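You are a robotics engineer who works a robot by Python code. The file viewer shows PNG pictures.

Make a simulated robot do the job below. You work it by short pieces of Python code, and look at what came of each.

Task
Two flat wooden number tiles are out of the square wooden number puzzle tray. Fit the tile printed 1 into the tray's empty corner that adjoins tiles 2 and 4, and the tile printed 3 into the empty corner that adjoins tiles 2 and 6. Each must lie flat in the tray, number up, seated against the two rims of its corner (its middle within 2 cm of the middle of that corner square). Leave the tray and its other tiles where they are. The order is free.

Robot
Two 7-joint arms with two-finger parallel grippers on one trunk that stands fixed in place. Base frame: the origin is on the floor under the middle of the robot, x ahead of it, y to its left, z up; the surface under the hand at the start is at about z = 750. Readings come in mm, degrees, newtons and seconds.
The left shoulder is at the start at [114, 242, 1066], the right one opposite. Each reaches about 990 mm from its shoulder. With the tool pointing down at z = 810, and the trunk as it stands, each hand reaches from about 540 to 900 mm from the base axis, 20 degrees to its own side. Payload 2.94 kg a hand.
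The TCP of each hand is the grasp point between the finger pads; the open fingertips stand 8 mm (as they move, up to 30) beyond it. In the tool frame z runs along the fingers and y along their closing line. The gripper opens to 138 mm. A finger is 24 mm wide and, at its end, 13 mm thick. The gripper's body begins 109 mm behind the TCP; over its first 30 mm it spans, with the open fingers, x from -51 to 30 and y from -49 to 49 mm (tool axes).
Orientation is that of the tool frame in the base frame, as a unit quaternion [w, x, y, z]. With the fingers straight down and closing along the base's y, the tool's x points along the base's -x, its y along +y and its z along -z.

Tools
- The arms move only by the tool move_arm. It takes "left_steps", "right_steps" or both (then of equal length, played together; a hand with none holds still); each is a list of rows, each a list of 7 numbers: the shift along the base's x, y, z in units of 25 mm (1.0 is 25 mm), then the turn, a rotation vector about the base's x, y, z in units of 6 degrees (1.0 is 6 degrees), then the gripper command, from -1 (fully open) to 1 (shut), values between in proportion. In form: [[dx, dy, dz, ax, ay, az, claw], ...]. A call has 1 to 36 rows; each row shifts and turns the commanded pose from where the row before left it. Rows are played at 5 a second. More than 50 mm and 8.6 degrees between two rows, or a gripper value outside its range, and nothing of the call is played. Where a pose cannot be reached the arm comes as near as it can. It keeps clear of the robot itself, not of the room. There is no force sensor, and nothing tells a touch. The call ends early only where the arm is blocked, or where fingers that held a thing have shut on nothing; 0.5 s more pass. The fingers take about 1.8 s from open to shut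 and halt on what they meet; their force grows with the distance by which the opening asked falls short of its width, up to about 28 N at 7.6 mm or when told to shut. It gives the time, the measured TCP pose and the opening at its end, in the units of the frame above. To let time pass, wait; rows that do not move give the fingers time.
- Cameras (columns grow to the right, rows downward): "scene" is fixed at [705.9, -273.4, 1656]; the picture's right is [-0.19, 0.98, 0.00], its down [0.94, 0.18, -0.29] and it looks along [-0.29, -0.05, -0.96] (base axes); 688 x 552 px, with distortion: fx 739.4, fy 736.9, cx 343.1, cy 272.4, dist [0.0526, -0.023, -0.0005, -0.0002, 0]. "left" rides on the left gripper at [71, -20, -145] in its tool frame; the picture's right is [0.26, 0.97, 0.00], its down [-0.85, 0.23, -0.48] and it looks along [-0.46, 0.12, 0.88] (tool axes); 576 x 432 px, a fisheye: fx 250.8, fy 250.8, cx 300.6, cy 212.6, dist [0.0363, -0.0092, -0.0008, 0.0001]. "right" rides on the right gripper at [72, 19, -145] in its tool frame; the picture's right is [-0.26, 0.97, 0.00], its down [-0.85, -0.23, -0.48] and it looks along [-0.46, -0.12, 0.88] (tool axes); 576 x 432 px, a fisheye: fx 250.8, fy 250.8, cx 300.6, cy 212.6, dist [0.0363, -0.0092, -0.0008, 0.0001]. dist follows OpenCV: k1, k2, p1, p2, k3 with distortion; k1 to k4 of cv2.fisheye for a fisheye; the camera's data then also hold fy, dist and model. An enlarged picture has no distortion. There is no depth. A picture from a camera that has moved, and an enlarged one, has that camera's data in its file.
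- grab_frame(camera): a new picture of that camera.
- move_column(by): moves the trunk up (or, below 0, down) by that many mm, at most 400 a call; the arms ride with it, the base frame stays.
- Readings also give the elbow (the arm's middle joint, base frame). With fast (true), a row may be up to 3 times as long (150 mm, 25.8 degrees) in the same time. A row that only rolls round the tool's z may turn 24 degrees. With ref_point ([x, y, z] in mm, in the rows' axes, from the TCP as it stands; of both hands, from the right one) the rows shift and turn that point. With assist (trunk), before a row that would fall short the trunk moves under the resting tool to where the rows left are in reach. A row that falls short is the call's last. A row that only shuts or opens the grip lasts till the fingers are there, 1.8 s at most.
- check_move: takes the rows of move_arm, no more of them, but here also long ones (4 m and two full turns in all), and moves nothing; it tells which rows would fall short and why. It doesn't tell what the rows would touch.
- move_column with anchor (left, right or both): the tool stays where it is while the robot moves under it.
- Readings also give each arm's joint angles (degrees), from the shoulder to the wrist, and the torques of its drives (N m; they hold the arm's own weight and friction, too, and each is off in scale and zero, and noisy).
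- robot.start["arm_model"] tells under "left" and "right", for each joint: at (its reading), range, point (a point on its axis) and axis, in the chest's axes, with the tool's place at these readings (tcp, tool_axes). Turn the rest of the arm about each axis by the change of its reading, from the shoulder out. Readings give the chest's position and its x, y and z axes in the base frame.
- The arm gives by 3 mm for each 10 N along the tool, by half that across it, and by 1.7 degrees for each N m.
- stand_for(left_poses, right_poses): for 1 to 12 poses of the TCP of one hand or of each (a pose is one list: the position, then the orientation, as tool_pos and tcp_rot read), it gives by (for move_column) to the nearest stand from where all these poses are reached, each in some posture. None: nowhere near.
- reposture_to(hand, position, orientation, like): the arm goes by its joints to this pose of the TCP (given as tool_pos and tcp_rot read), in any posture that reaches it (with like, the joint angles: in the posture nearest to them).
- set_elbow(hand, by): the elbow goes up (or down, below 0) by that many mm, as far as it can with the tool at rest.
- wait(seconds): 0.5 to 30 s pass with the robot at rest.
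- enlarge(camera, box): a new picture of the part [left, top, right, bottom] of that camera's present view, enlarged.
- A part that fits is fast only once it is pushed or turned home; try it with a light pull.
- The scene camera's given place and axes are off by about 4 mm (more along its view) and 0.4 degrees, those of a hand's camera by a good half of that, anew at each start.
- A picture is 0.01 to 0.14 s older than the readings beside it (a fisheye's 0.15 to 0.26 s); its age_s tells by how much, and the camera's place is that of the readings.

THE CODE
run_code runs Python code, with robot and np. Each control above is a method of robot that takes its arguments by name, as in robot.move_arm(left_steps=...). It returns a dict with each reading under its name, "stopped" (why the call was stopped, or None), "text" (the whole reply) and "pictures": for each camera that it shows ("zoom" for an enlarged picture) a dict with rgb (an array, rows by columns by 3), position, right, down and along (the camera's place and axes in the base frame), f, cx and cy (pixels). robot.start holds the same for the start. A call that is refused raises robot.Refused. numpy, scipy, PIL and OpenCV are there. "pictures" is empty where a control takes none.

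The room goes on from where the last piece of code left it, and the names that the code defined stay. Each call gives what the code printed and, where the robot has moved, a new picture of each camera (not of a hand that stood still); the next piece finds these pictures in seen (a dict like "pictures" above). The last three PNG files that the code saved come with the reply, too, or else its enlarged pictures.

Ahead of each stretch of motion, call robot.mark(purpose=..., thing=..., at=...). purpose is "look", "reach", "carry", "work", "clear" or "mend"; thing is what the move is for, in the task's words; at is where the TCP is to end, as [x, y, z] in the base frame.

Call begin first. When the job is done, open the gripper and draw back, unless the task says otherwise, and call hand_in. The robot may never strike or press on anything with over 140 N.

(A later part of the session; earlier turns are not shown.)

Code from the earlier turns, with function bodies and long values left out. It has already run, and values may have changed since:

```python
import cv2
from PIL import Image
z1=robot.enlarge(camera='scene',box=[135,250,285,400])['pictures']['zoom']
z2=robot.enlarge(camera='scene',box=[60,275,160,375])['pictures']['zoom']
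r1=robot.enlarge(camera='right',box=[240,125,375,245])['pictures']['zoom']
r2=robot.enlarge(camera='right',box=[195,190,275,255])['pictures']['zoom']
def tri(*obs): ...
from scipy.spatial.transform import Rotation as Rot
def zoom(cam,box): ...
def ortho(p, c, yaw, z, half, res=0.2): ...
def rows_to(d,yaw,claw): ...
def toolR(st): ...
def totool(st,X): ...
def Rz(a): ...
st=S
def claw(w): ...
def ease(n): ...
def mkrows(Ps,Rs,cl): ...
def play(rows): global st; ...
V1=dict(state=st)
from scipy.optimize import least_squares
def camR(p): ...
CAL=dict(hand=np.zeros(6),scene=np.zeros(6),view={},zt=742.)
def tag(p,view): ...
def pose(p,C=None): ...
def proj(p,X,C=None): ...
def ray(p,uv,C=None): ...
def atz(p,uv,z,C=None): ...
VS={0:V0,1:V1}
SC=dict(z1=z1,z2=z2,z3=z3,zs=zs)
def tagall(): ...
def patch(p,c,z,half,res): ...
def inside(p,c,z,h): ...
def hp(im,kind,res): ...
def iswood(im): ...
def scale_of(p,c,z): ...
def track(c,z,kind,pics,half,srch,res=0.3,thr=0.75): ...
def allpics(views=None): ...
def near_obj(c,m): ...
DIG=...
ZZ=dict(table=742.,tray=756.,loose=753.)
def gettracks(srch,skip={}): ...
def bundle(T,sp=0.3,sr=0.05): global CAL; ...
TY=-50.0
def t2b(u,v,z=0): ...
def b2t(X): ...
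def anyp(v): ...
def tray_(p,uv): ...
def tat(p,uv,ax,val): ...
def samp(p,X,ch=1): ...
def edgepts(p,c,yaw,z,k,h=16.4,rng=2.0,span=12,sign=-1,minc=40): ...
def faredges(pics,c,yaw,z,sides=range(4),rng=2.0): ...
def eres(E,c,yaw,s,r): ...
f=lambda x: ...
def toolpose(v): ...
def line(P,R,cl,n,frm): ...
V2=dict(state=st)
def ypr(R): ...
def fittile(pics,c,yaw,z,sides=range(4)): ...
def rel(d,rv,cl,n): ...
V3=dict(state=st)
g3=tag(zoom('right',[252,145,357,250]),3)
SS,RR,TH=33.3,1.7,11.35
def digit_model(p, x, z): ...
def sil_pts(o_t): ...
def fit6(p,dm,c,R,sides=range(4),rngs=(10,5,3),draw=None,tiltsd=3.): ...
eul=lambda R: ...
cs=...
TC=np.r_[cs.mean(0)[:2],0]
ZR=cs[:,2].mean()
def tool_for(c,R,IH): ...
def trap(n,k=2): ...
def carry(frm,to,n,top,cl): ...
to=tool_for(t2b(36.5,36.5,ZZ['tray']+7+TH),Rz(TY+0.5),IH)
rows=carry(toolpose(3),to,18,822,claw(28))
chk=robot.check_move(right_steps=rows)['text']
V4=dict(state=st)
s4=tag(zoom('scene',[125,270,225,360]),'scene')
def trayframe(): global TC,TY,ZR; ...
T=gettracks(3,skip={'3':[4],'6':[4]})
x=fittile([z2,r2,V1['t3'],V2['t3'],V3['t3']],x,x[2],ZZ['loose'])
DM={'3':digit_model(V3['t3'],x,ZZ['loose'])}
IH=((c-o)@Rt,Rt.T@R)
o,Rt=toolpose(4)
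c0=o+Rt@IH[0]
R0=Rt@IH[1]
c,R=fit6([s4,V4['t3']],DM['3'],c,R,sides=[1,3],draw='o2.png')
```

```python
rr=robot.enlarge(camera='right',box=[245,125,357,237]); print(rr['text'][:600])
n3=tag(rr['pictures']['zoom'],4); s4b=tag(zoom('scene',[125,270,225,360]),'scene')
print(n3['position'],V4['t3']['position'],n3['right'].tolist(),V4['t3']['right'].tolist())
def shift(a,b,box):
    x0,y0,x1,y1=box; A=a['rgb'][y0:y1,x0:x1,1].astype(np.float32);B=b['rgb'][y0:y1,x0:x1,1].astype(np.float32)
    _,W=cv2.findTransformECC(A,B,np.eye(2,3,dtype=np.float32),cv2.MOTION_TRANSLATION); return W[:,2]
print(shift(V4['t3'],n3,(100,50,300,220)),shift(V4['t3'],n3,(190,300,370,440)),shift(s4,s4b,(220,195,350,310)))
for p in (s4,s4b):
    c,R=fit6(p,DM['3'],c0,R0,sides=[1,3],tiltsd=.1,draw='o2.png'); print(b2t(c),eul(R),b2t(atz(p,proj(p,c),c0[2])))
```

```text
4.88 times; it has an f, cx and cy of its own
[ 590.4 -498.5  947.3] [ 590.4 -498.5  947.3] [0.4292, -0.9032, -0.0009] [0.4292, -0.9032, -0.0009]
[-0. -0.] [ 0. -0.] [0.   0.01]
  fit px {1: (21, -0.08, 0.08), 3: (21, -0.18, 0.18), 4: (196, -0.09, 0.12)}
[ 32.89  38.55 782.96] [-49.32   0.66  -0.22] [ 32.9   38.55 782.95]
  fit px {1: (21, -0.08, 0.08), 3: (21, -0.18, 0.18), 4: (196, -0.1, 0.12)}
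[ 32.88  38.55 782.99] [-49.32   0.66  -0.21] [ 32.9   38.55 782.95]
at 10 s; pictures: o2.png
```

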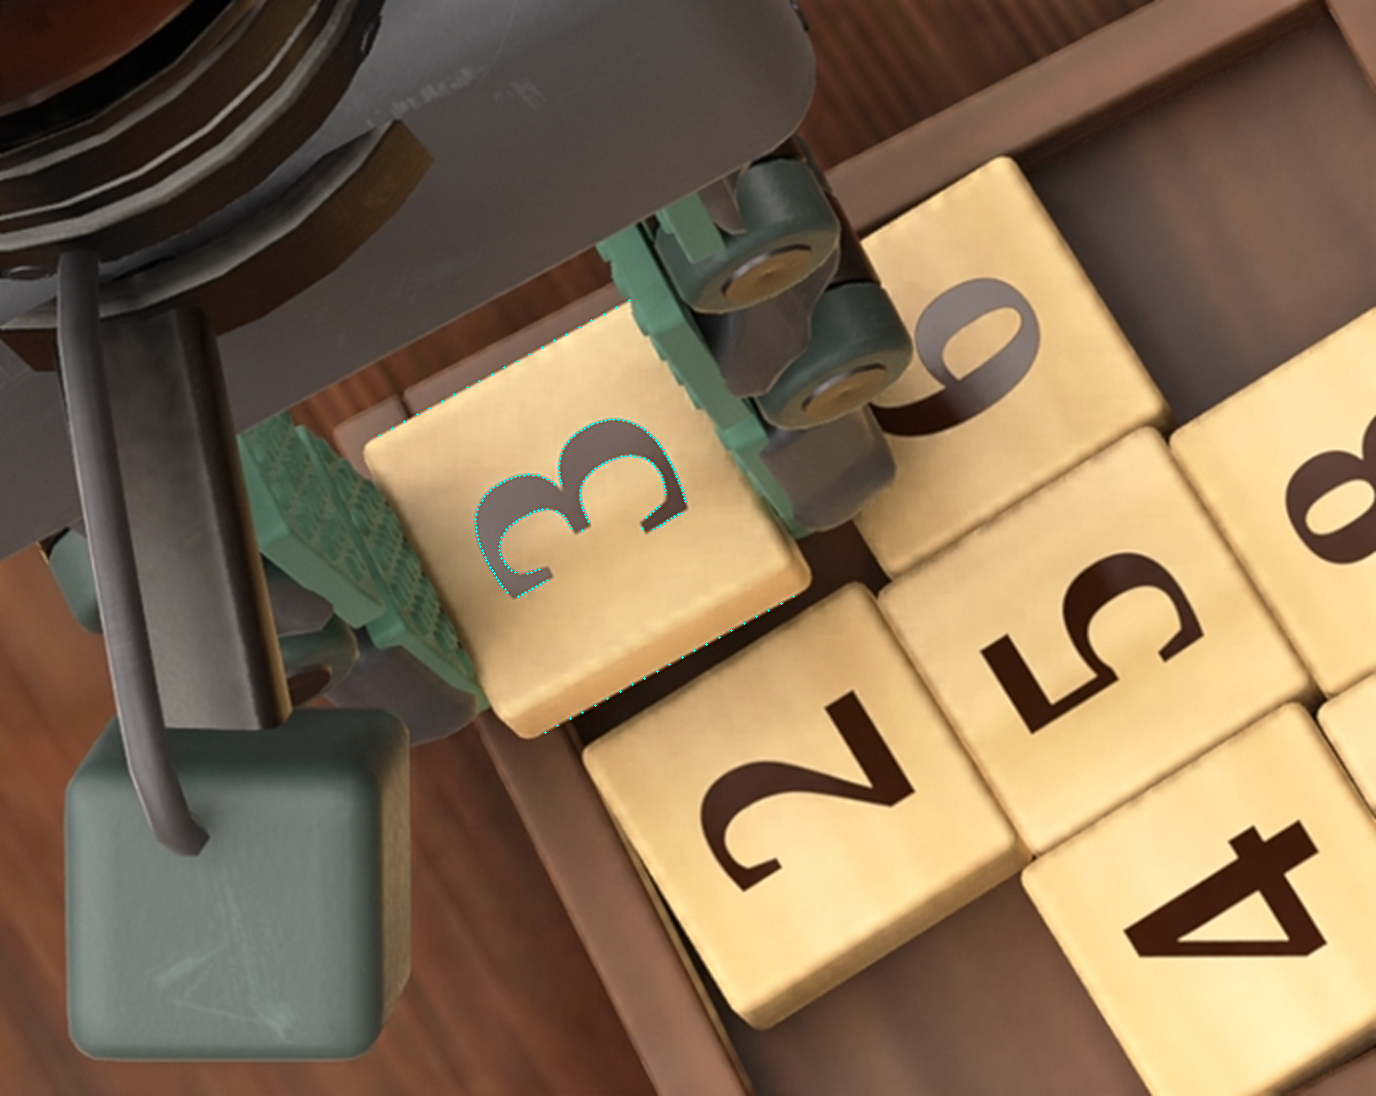

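```python
def locate(v,digits='78',srch=4):
    mine=allpics([v]); ref=allpics(['scene',0])
    CAL['view'].setdefault(v,np.zeros(6))
    for it in range(2):
        O=[];ctr=np.array(VS[v]['state']['right_tool_pos'])
        cand=[]
        for x in range(360,760,22):
            for y in range(-720,-330,22):
                if near_obj((x,y),20) or (x-640)*0.76+(y+330)*0.65>-25 or (x-755)*0.82-(y+565)*0.57>-25: continue
                cand.append(((x,y),ZZ['table'],'table',15,.75))
        for k in digits: cand.append((atz(*DIG[k],ZZ['tray']),ZZ['tray'],'digit',12,.88))
        for c,z,kind,h,thr in cand:
            if not any(inside(p,c,z,h+1) for p in mine): continue
            t=track(c,z,kind,mine+ref,h,srch if it==0 else 2.1,thr=thr)
            if not t: continue
            a=[(p,uv) for p,uv in t['obs'] if p['view']==v]; b=[atz(p,uv,z) for p,uv in t['obs'] if p['view']!=v]
            if a and b: O.append((a[0][0],a[0][1],z,np.mean(b,0),t['W']))
        def f(e):
            C=dict(CAL,view={v:e}); return np.r_[np.concatenate([W@(atz(p,uv,z,C)-X)[:2] for p,uv,z,X,W in O])/0.08,e/[4,4,4,1,1,1]]
        s=least_squares(f,CAL['view'][v],loss='soft_l1'); s=least_squares(f,s.x,loss='cauchy'); CAL['view'][v]=s.x
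    o,R=toolpose(v); print('view',v,'n',len(O),'med',round(np.median(abs(s.fun))*.08,3),'corr',s.x,'tool',o,ypr(R))
def look(digits='78',settle=True,boxes=([220,20,460,230],[160,70,330,215],[300,120,470,290],[220,200,400,340],[110,150,260,310])):
    global st
    if settle: st=robot.wait(seconds=0.5)
    v=max(VS)+1; V=dict(state=st); VS[v]=V
    for i,b in enumerate(boxes): V['w%d'%i]=zoom('right',b)
    V['t']=zoom('right',[245,130,357,242]); tagall(); locate(v,digits); return v
v=look('24578'); print(st['right_tool_pos'])
o,Rt=toolpose(v); c0=o+Rt@IH[0];R0=Rt@IH[1]
c,R=fit6(VS[v]['t'],DM['3'],c0,R0,sides=[1,3]); print(b2t(c),eul(R))
s5=tag(zoom('scene',[125,270,225,360]),'scene')
c2,R2=fit6(s5,DM['3'],c,R,sides=[1,3],tiltsd=.1,draw='o2.png'); print(b2t(atz(s5,proj(s5,c2),c[2])),eul(R2))
for box in [(20,20,200,140),(380,20,560,110),(200,440,400,560)]: print('table shift at grasp',shift(V3['t3'],g3,box))
```

```text
view 5 n 77 med 0.014 corr [ 0.52 -0.23 -1.02 -0.11 -0.03 -0.02] tool [ 524.07 -530.51  801.37] [-139.5     0.02    0.08]
[523.0, -532.2, 802.2]
  fit px {1: (21, -0.17, 0.17), 3: (21, -0.27, 0.27), 4: (196, -0.32, 0.32)}
[ 33.1   38.62 782.96] [-49.54   0.94  -0.3 ]
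  fit px {1: (21, -0.01, 0.02), 3: (21, -0.18, 0.18), 4: (196, -0.11, 0.12)}
[ 32.87  38.54 782.96] [-49.44   0.85  -0.2 ]
table shift at grasp [-1.26  3.26]
table shift at grasp [0.2  1.45]
table shift at grasp [-0.32  6.88]
at 11 s; pictures: scene, o2.png
```

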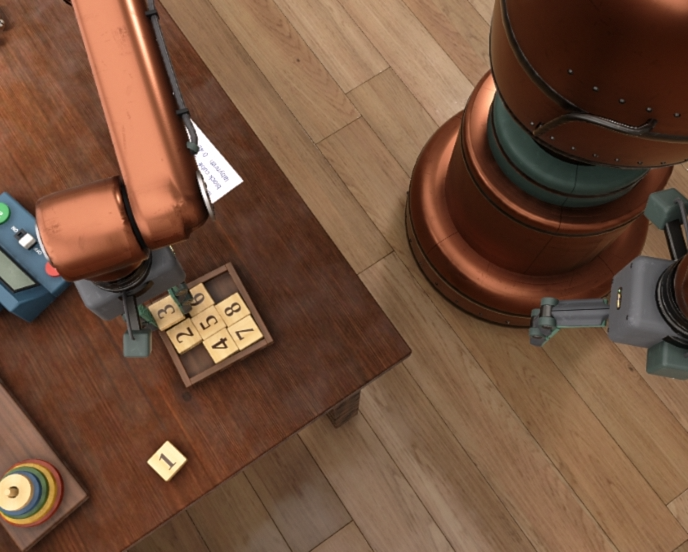

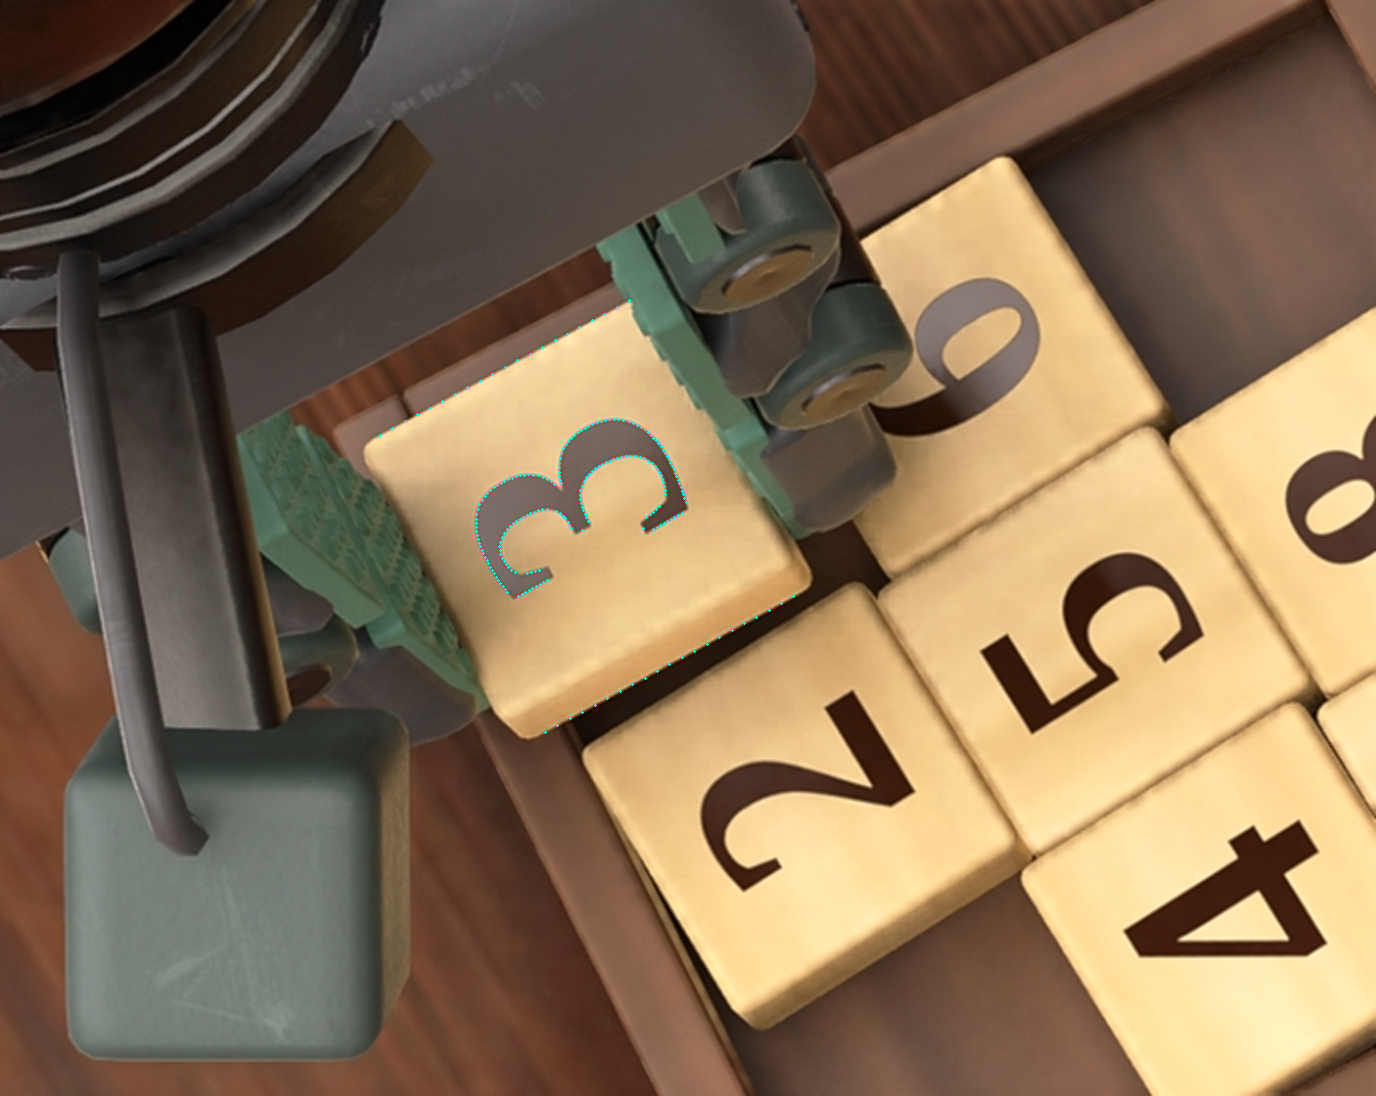

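```python
IH=((c-o)@Rt,Rt.T@R)
def tway(cur,pts,cl,rv=None):
    P=[t2b(*cur)]+[t2b(*p) for p in pts]; rv=rv if rv is not None else [np.zeros(3)]*len(pts); cl=[cl]*len(pts) if np.isscalar(cl) else cl
    return [[*map(float,(P[i+1]-P[i])/25),*map(float,np.array(rv[i])/6),cl[i]] for i in range(len(pts))]
def held(k,v,sides,sbox):
    o,Rt=toolpose(v); c,R=fit6(VS[v]['t'],DM[k],o+Rt@IH[0],Rt@IH[1],sides=sides); print('tile',b2t(c),eul(R),'in hand',(c-o)@Rt)
    s=tag(zoom('scene',sbox),'scene')
    Image.fromarray(cv2.resize(VS[v]['t']['rgb'],None,fx=2,fy=2,interpolation=cv2.INTER_CUBIC)).save('o.png')
    Image.fromarray(ortho(s,TC,TY,ZR,65,0.1)).save('o3.png')
    return c,R,s
robot.mark(purpose='carry',thing='tile printed 3',at=t2b(34.1,33.8,793.6).round(1).tolist())
play(tway((33.0,38.6,783.0),[(35,37.6,781.3),(36.5,36.6,778.6),(36.5,36.3,776),(35.5,35.2,775.2),(34.1,33.8,775.1)],claw(28)))
v=look(''); c,R,s6=held('3',v,[1,3],[140,258,280,392])
```

```text
t 12.2 stopped None pos [518.7, -530.6, 794.7] ypr [-139.4, -0.08, 0.21] w 33.3 
 q [26.3, 95.4, -17.6, 113.5, 93.5, -84.8, 168.9] 
 tau [14.62, 16.7, 9.91, -3.17, -0.71, 0.73, 0.22]
view 6 n 69 med 0.013 corr [ 2.12  0.76 -0.67 -0.13  0.06 -0.08] tool [ 520.6  -529.12  795.4 ] [-139.47   -0.14    0.11]
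  fit px {1: (21, -0.16, 0.16), 3: (21, -0.29, 0.29), 4: (196, -0.34, 0.34)}
tile [ 34.96  35.32 776.92] [-49.51   0.92  -0.51] in hand [-0.04  0.11 18.49]
at 13 s; pictures: scene, right, o.png, o3.png
```

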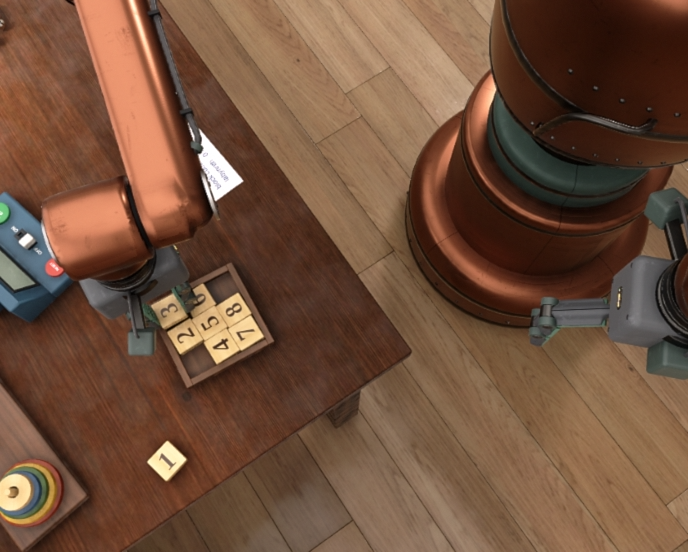

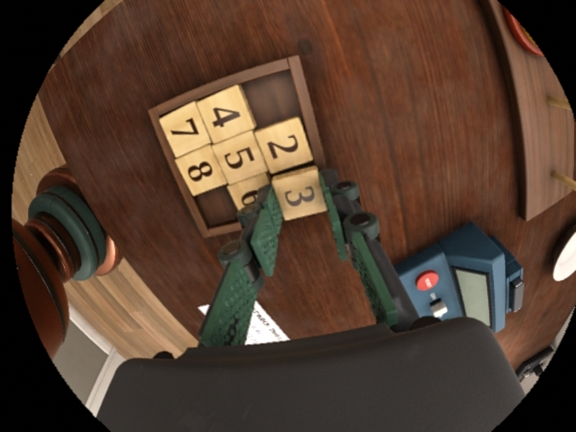

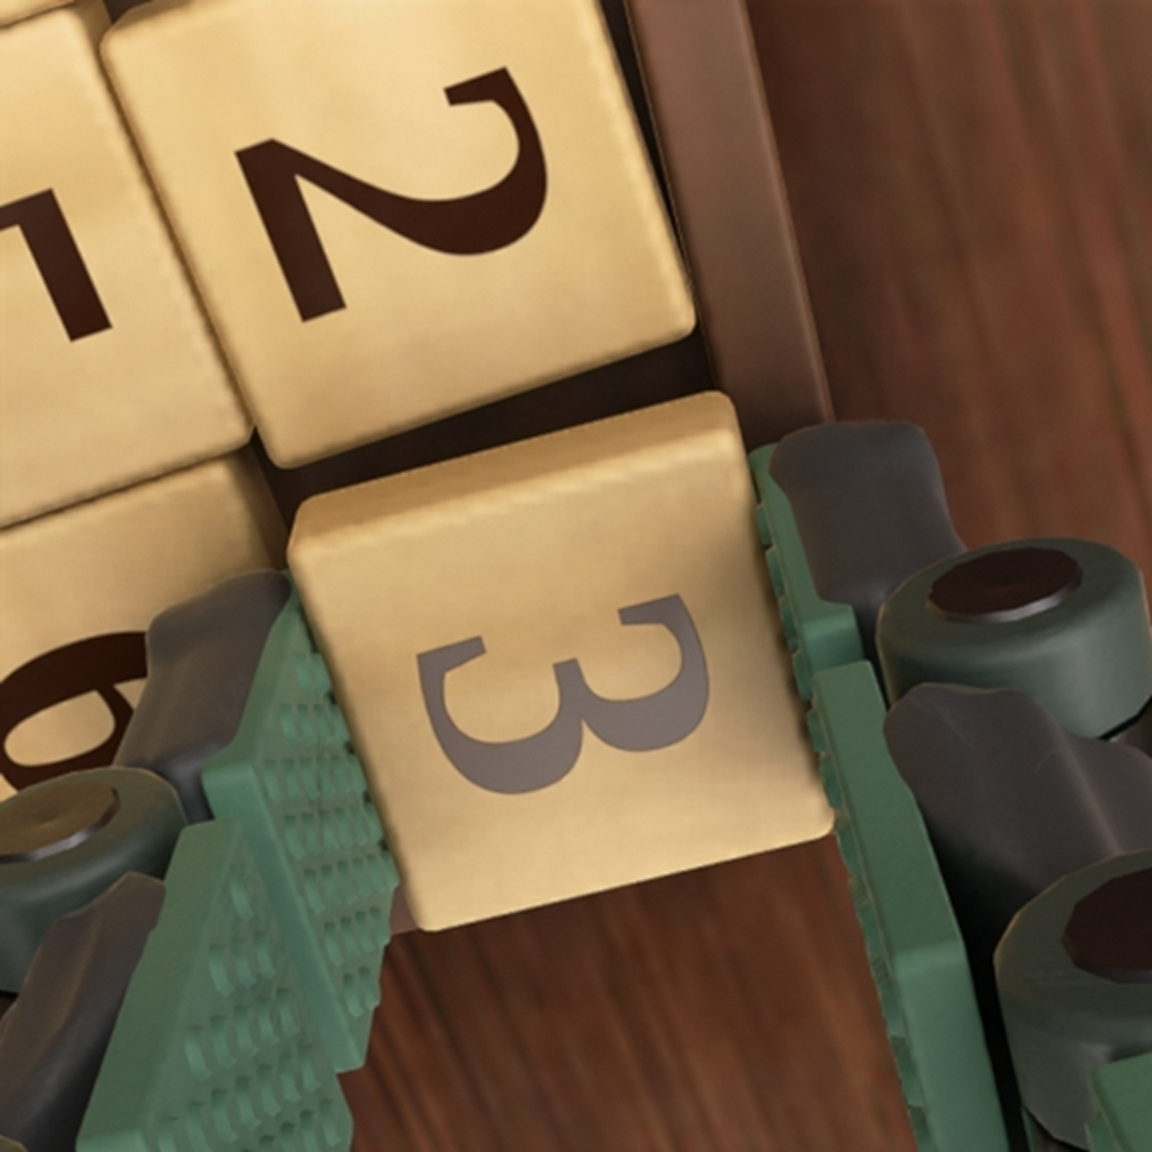

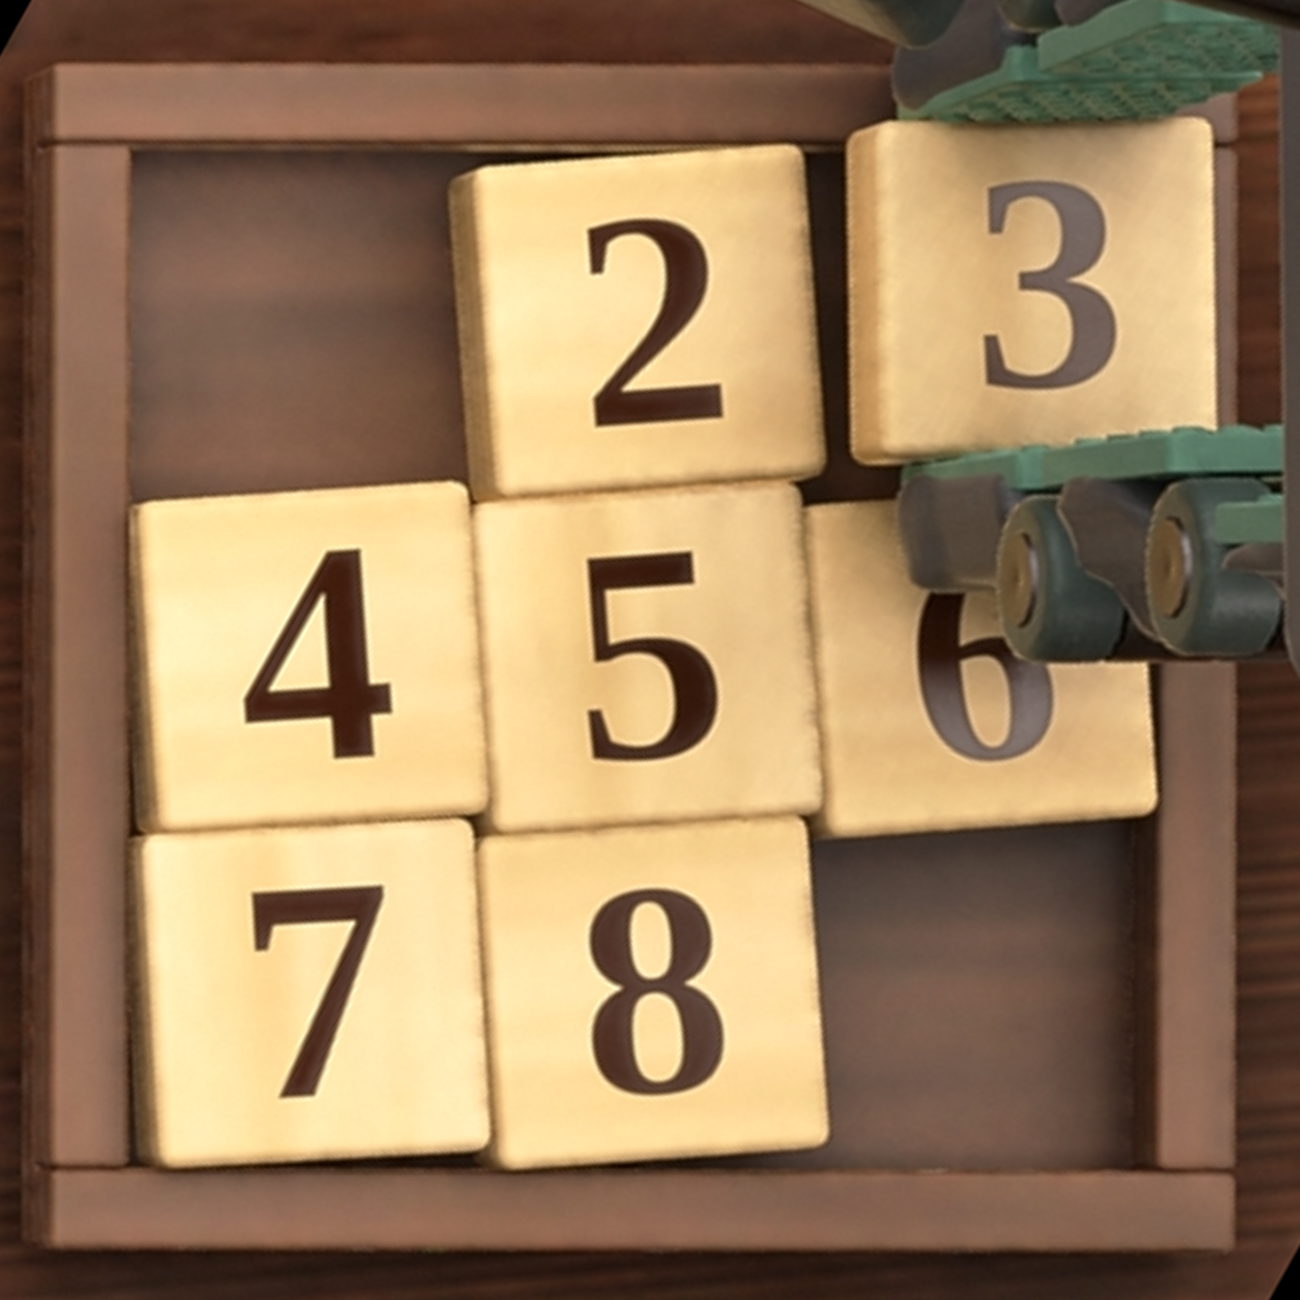

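```python
Lf=robot.grab_frame(camera='left')['pictures']['left']; Lf['view']='L';Lf['R0']=camR(Lf)
u=proj(Lf,t2b(35,35,775)); print(u)
la=zoom('left',[max(0,u[0]-18),u[1]-22,u[0]+18,u[1]+22])
lb=zoom('scene',[515,285,585,360])
```

```text
[ 33.76 108.85]
at 13 s; pictures: 083_zoom.png, 084_zoom.png
```

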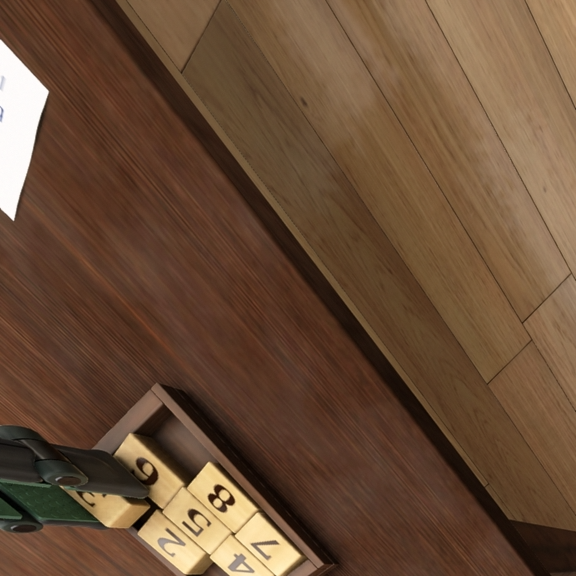

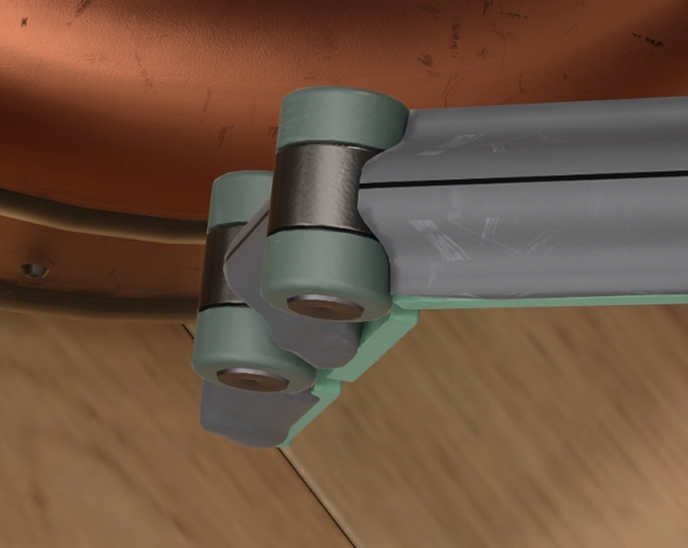

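```python
la=zoom('left',[u[0]-7,u[1]-9,u[0]+9,u[1]+7]); la['view']='L'; la['R0']=camR(la); print(la['f'])
def reaim(p,X,f,n=1000):
    o,R=pose(p); a=X-o; a/=np.linalg.norm(a); r=np.cross(a,[0,0,1]); r/=np.linalg.norm(r); d=np.cross(a,r)
    g=(np.arange(n)-n/2)/f; P=o+100*(a+g[None,:,None]*r+g[:,None,None]*d); uv=proj(p,P).astype(np.float32)
    return cv2.remap(p['rgb'],uv[...,0],uv[...,1],cv2.INTER_CUBIC)
im=reaim(la,t2b(30,25,770),6500); Image.fromarray((255*(im/255.)**0.65).astype(np.uint8)).save('o.png')
```

```text
381.9
at 13 s; pictures: o.png
```

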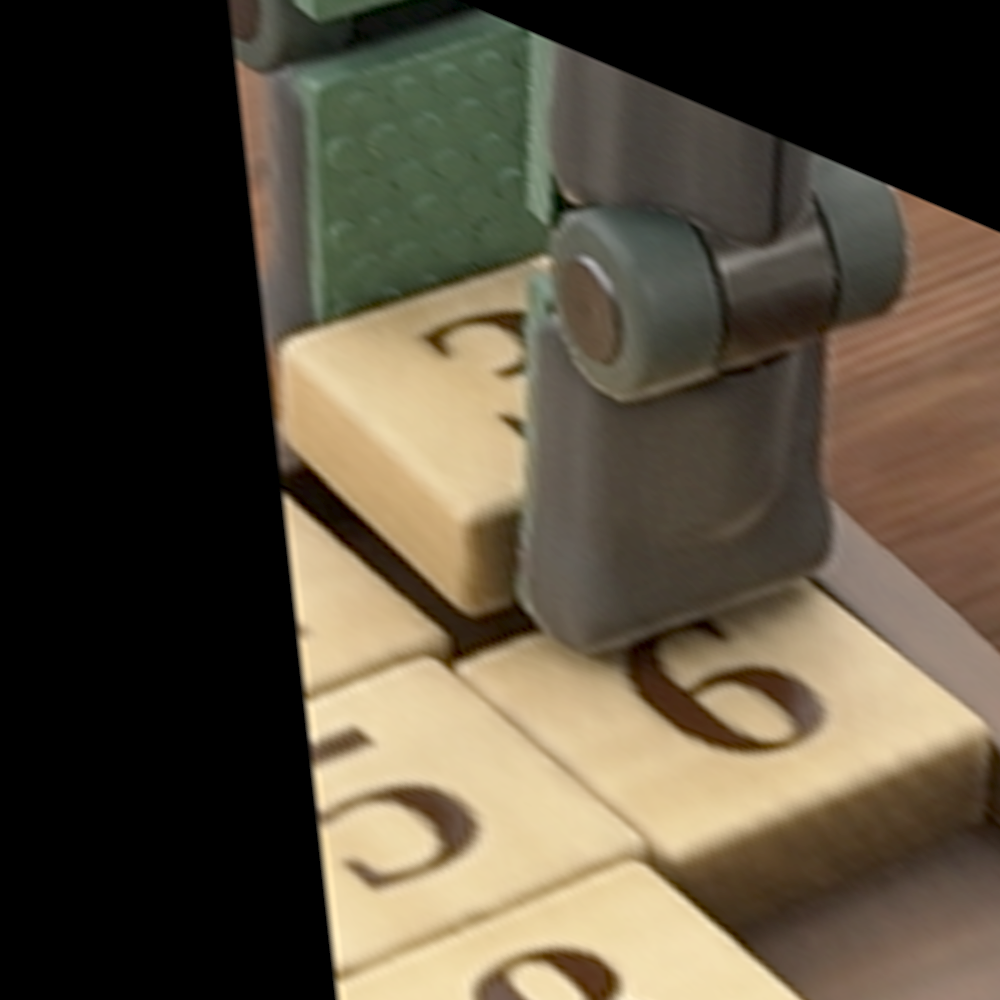

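```python
robot.mark(purpose='mend',thing='tile printed 3',at=t2b(39.8,39.8,796.2).round(1).tolist())
play(tway((34.1,33.8,775.1),[(34.9,35,777.9),(37.6,37.7,778.1),(39.8,39.8,777.6),(39.8,39.8,777.6)],claw(28))+rel([0,0,0],[0,0,0],claw(38.5),1))
v=look(''); 
IH=(IH[0]+[0,0,4.5],IH[1])
o,Rt=toolpose(v); c0=o+Rt@IH[0]; c0[2]=ZR+TH
c,R=fit6(VS[v]['t'],DM['3'],c0,Rz(-49.5),sides=[1,2,3],rngs=(20,12,6,3),draw='o.png'); print('tile',b2t(c),eul(R),'in hand',(c-o)@Rt)
s7=tag(zoom('scene',[135,253,280,392]),'scene'); Image.fromarray(ortho(s7,TC,TY,ZR,65,0.1)).save('o3.png')
def side(X,name='o2.png',du=-1.5):
    u=proj(Lf,X); la=zoom('left',[u[0]-7+du,u[1]-9,u[0]+9+du,u[1]+7]); la['view']='L'; la['R0']=camR(la)
    im=reaim(la,X,6500); Image.fromarray((255*(im/255.)**0.65).astype(np.uint8)).save(name); return la
la=side(t2b(35,35,770))
```

```text
t 14.0 stopped None pos [519.8, -536.2, 795.3] ypr [-139.25, 0.06, 0.51] w 38.0 
 q [25.6, 96.0, -17.4, 113.2, 93.6, -84.1, 168.3] 
 tau [14.34, 20.06, 10.96, -3.96, -1.73, 0.11, 0.15]
view 7 n 69 med 0.012 corr [ 2.19  1.77 -1.07 -0.11 -0.02 -0.07] tool [ 520.52 -535.03  795.76] [-139.51   -0.1     0.43]
  fit px {1: (21, -0.23, 0.23), 2: (21, 0.09, 0.21), 3: (21, -0.18, 0.18), 4: (196, -0.3, 0.3)}
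tile [ 38.35  39.69 774.16] [-49.84   0.26  -0.29] in hand [ 0.41 -0.12 21.6 ]
at 15 s; pictures: scene, right, o.png, o3.png, o2.png
```

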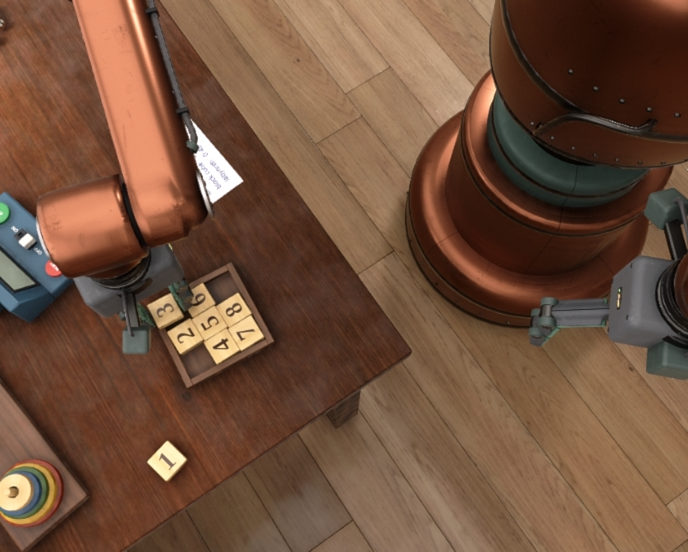

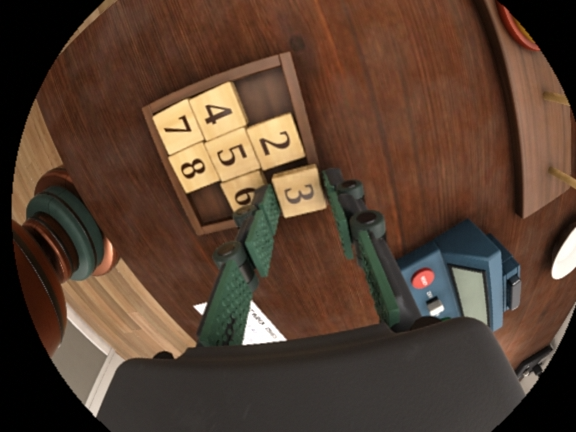

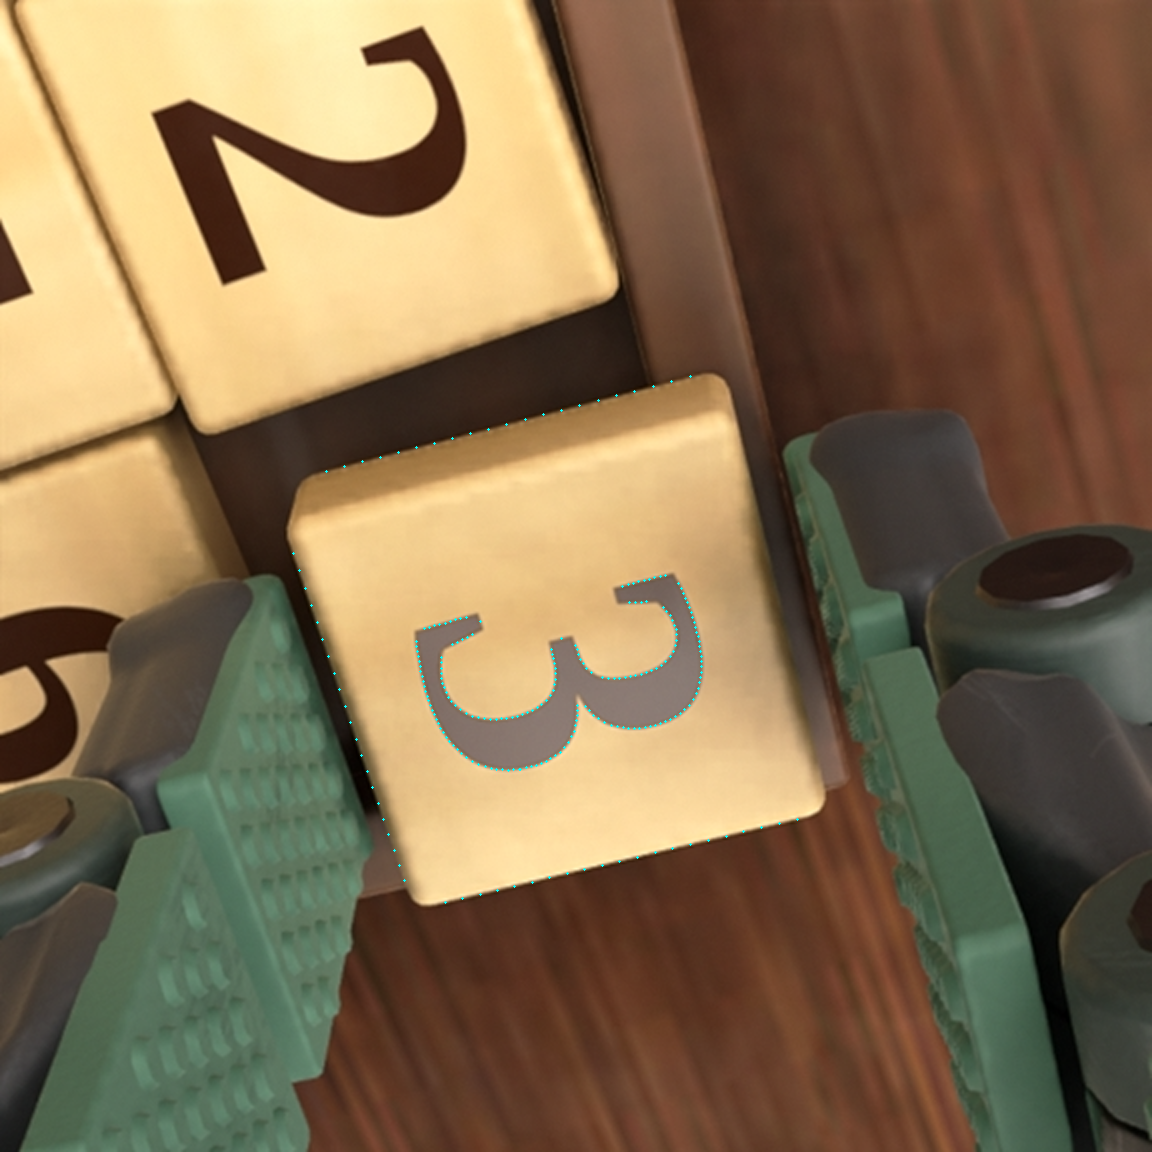

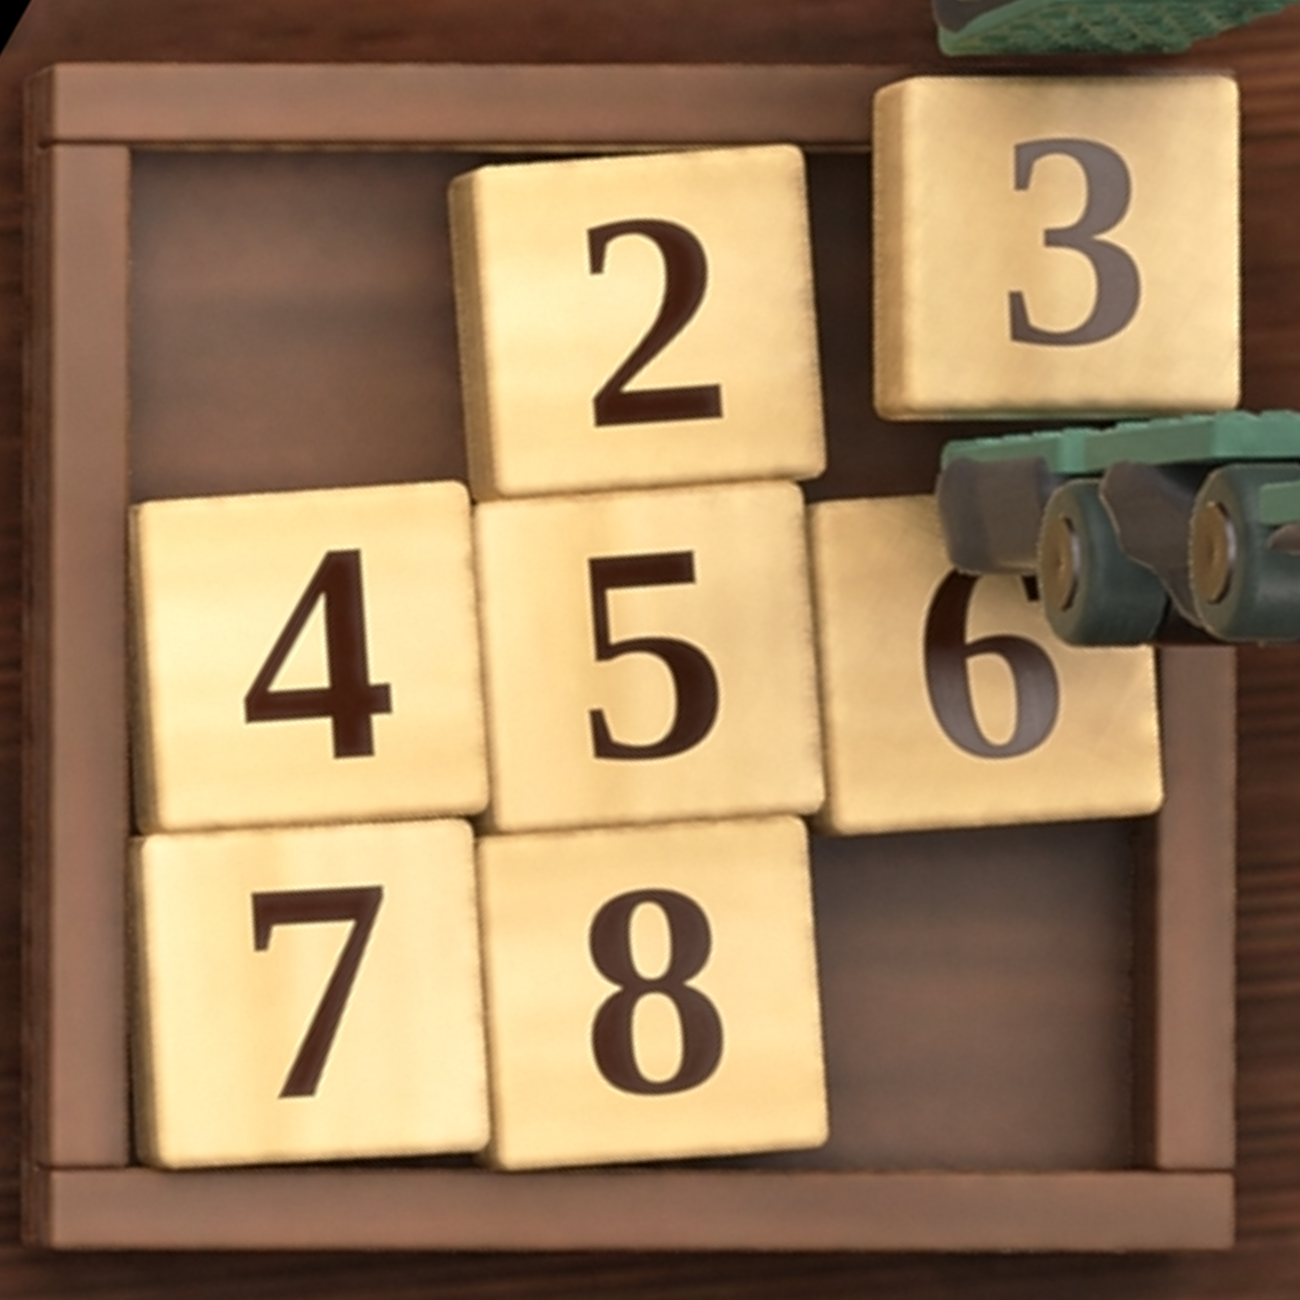

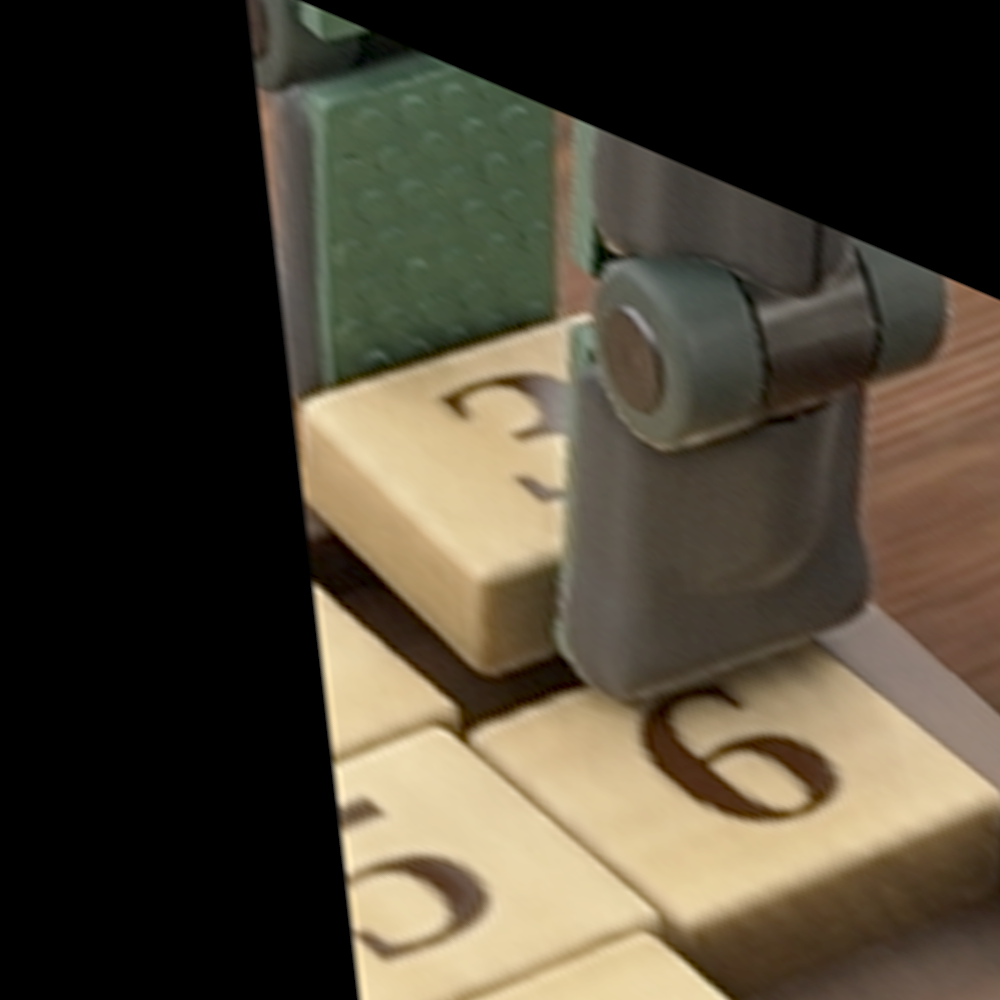

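```python
ZR=762.8
robot.mark(purpose='mend',thing='tile printed 3',at=[520.5,-535,798.2])
play(rel([0,0,2.4],[0,0,0],claw(38.5),1))
play(rel([0,0,0],[0,0,0],claw(29),1))
if 31<st['right_grip_width']<35:
    robot.mark(purpose='carry',thing='tile printed 3',at=t2b(33,33,799).round(1).tolist())
    play(tway((0,0,0),[(-1.2,-1.3,0.8),(-4.5,-4.8,0.9),(-6.5,-7.0,0.9)],claw(29)))
IH=(np.array([0.4,0,23.9]),IH[1])
v=look(''); c,R,s6=held('3',v,[1,3],[135,253,280,392]); la=side(t2b(30,30,770))
```

```text
t 15.3 stopped None pos [518.8, -535.1, 797.3] ypr [-139.25, -0.05, 0.47] w 38.0 
 q [25.8, 96.1, -17.3, 113.2, 93.7, -84.3, 168.3] 
 tau [15.61, 20.2, 11.79, -4.01, -1.6, 0.22, 0.17]
t 16.2 stopped None pos [519.2, -535.1, 797.6] ypr [-139.29, -0.16, 0.43] w 32.8 
 q [26.0, 96.0, -17.4, 113.1, 93.7, -84.5, 168.3] 
 tau [15.83, 18.83, 11.2, -3.92, -1.56, 0.21, 0.19]
t 17.3 stopped None pos [518.6, -527.7, 799.3] ypr [-139.25, -0.19, 0.18] w 32.8 
 q [26.5, 95.7, -17.5, 114.4, 93.6, -84.9, 169.7] 
 tau [16.27, 19.43, 11.76, -3.97, -1.59, 0.1, 0.21]
view 8 n 67 med 0.012 corr [ 2.21  0.39 -0.52 -0.11  0.02 -0.07] tool [ 520.28 -525.22  799.  ] [-139.48   -0.21    0.37]
  fit px {1: (21, -0.16, 0.16), 3: (21, -0.24, 0.24), 4: (196, -0.32, 0.32)}
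tile [ 32.19  32.2  775.59] [-49.64   0.45  -0.35] in hand [ 0.49  0.06 23.41]
at 18 s; pictures: scene, right, o.png, o3.png, o2.png
```

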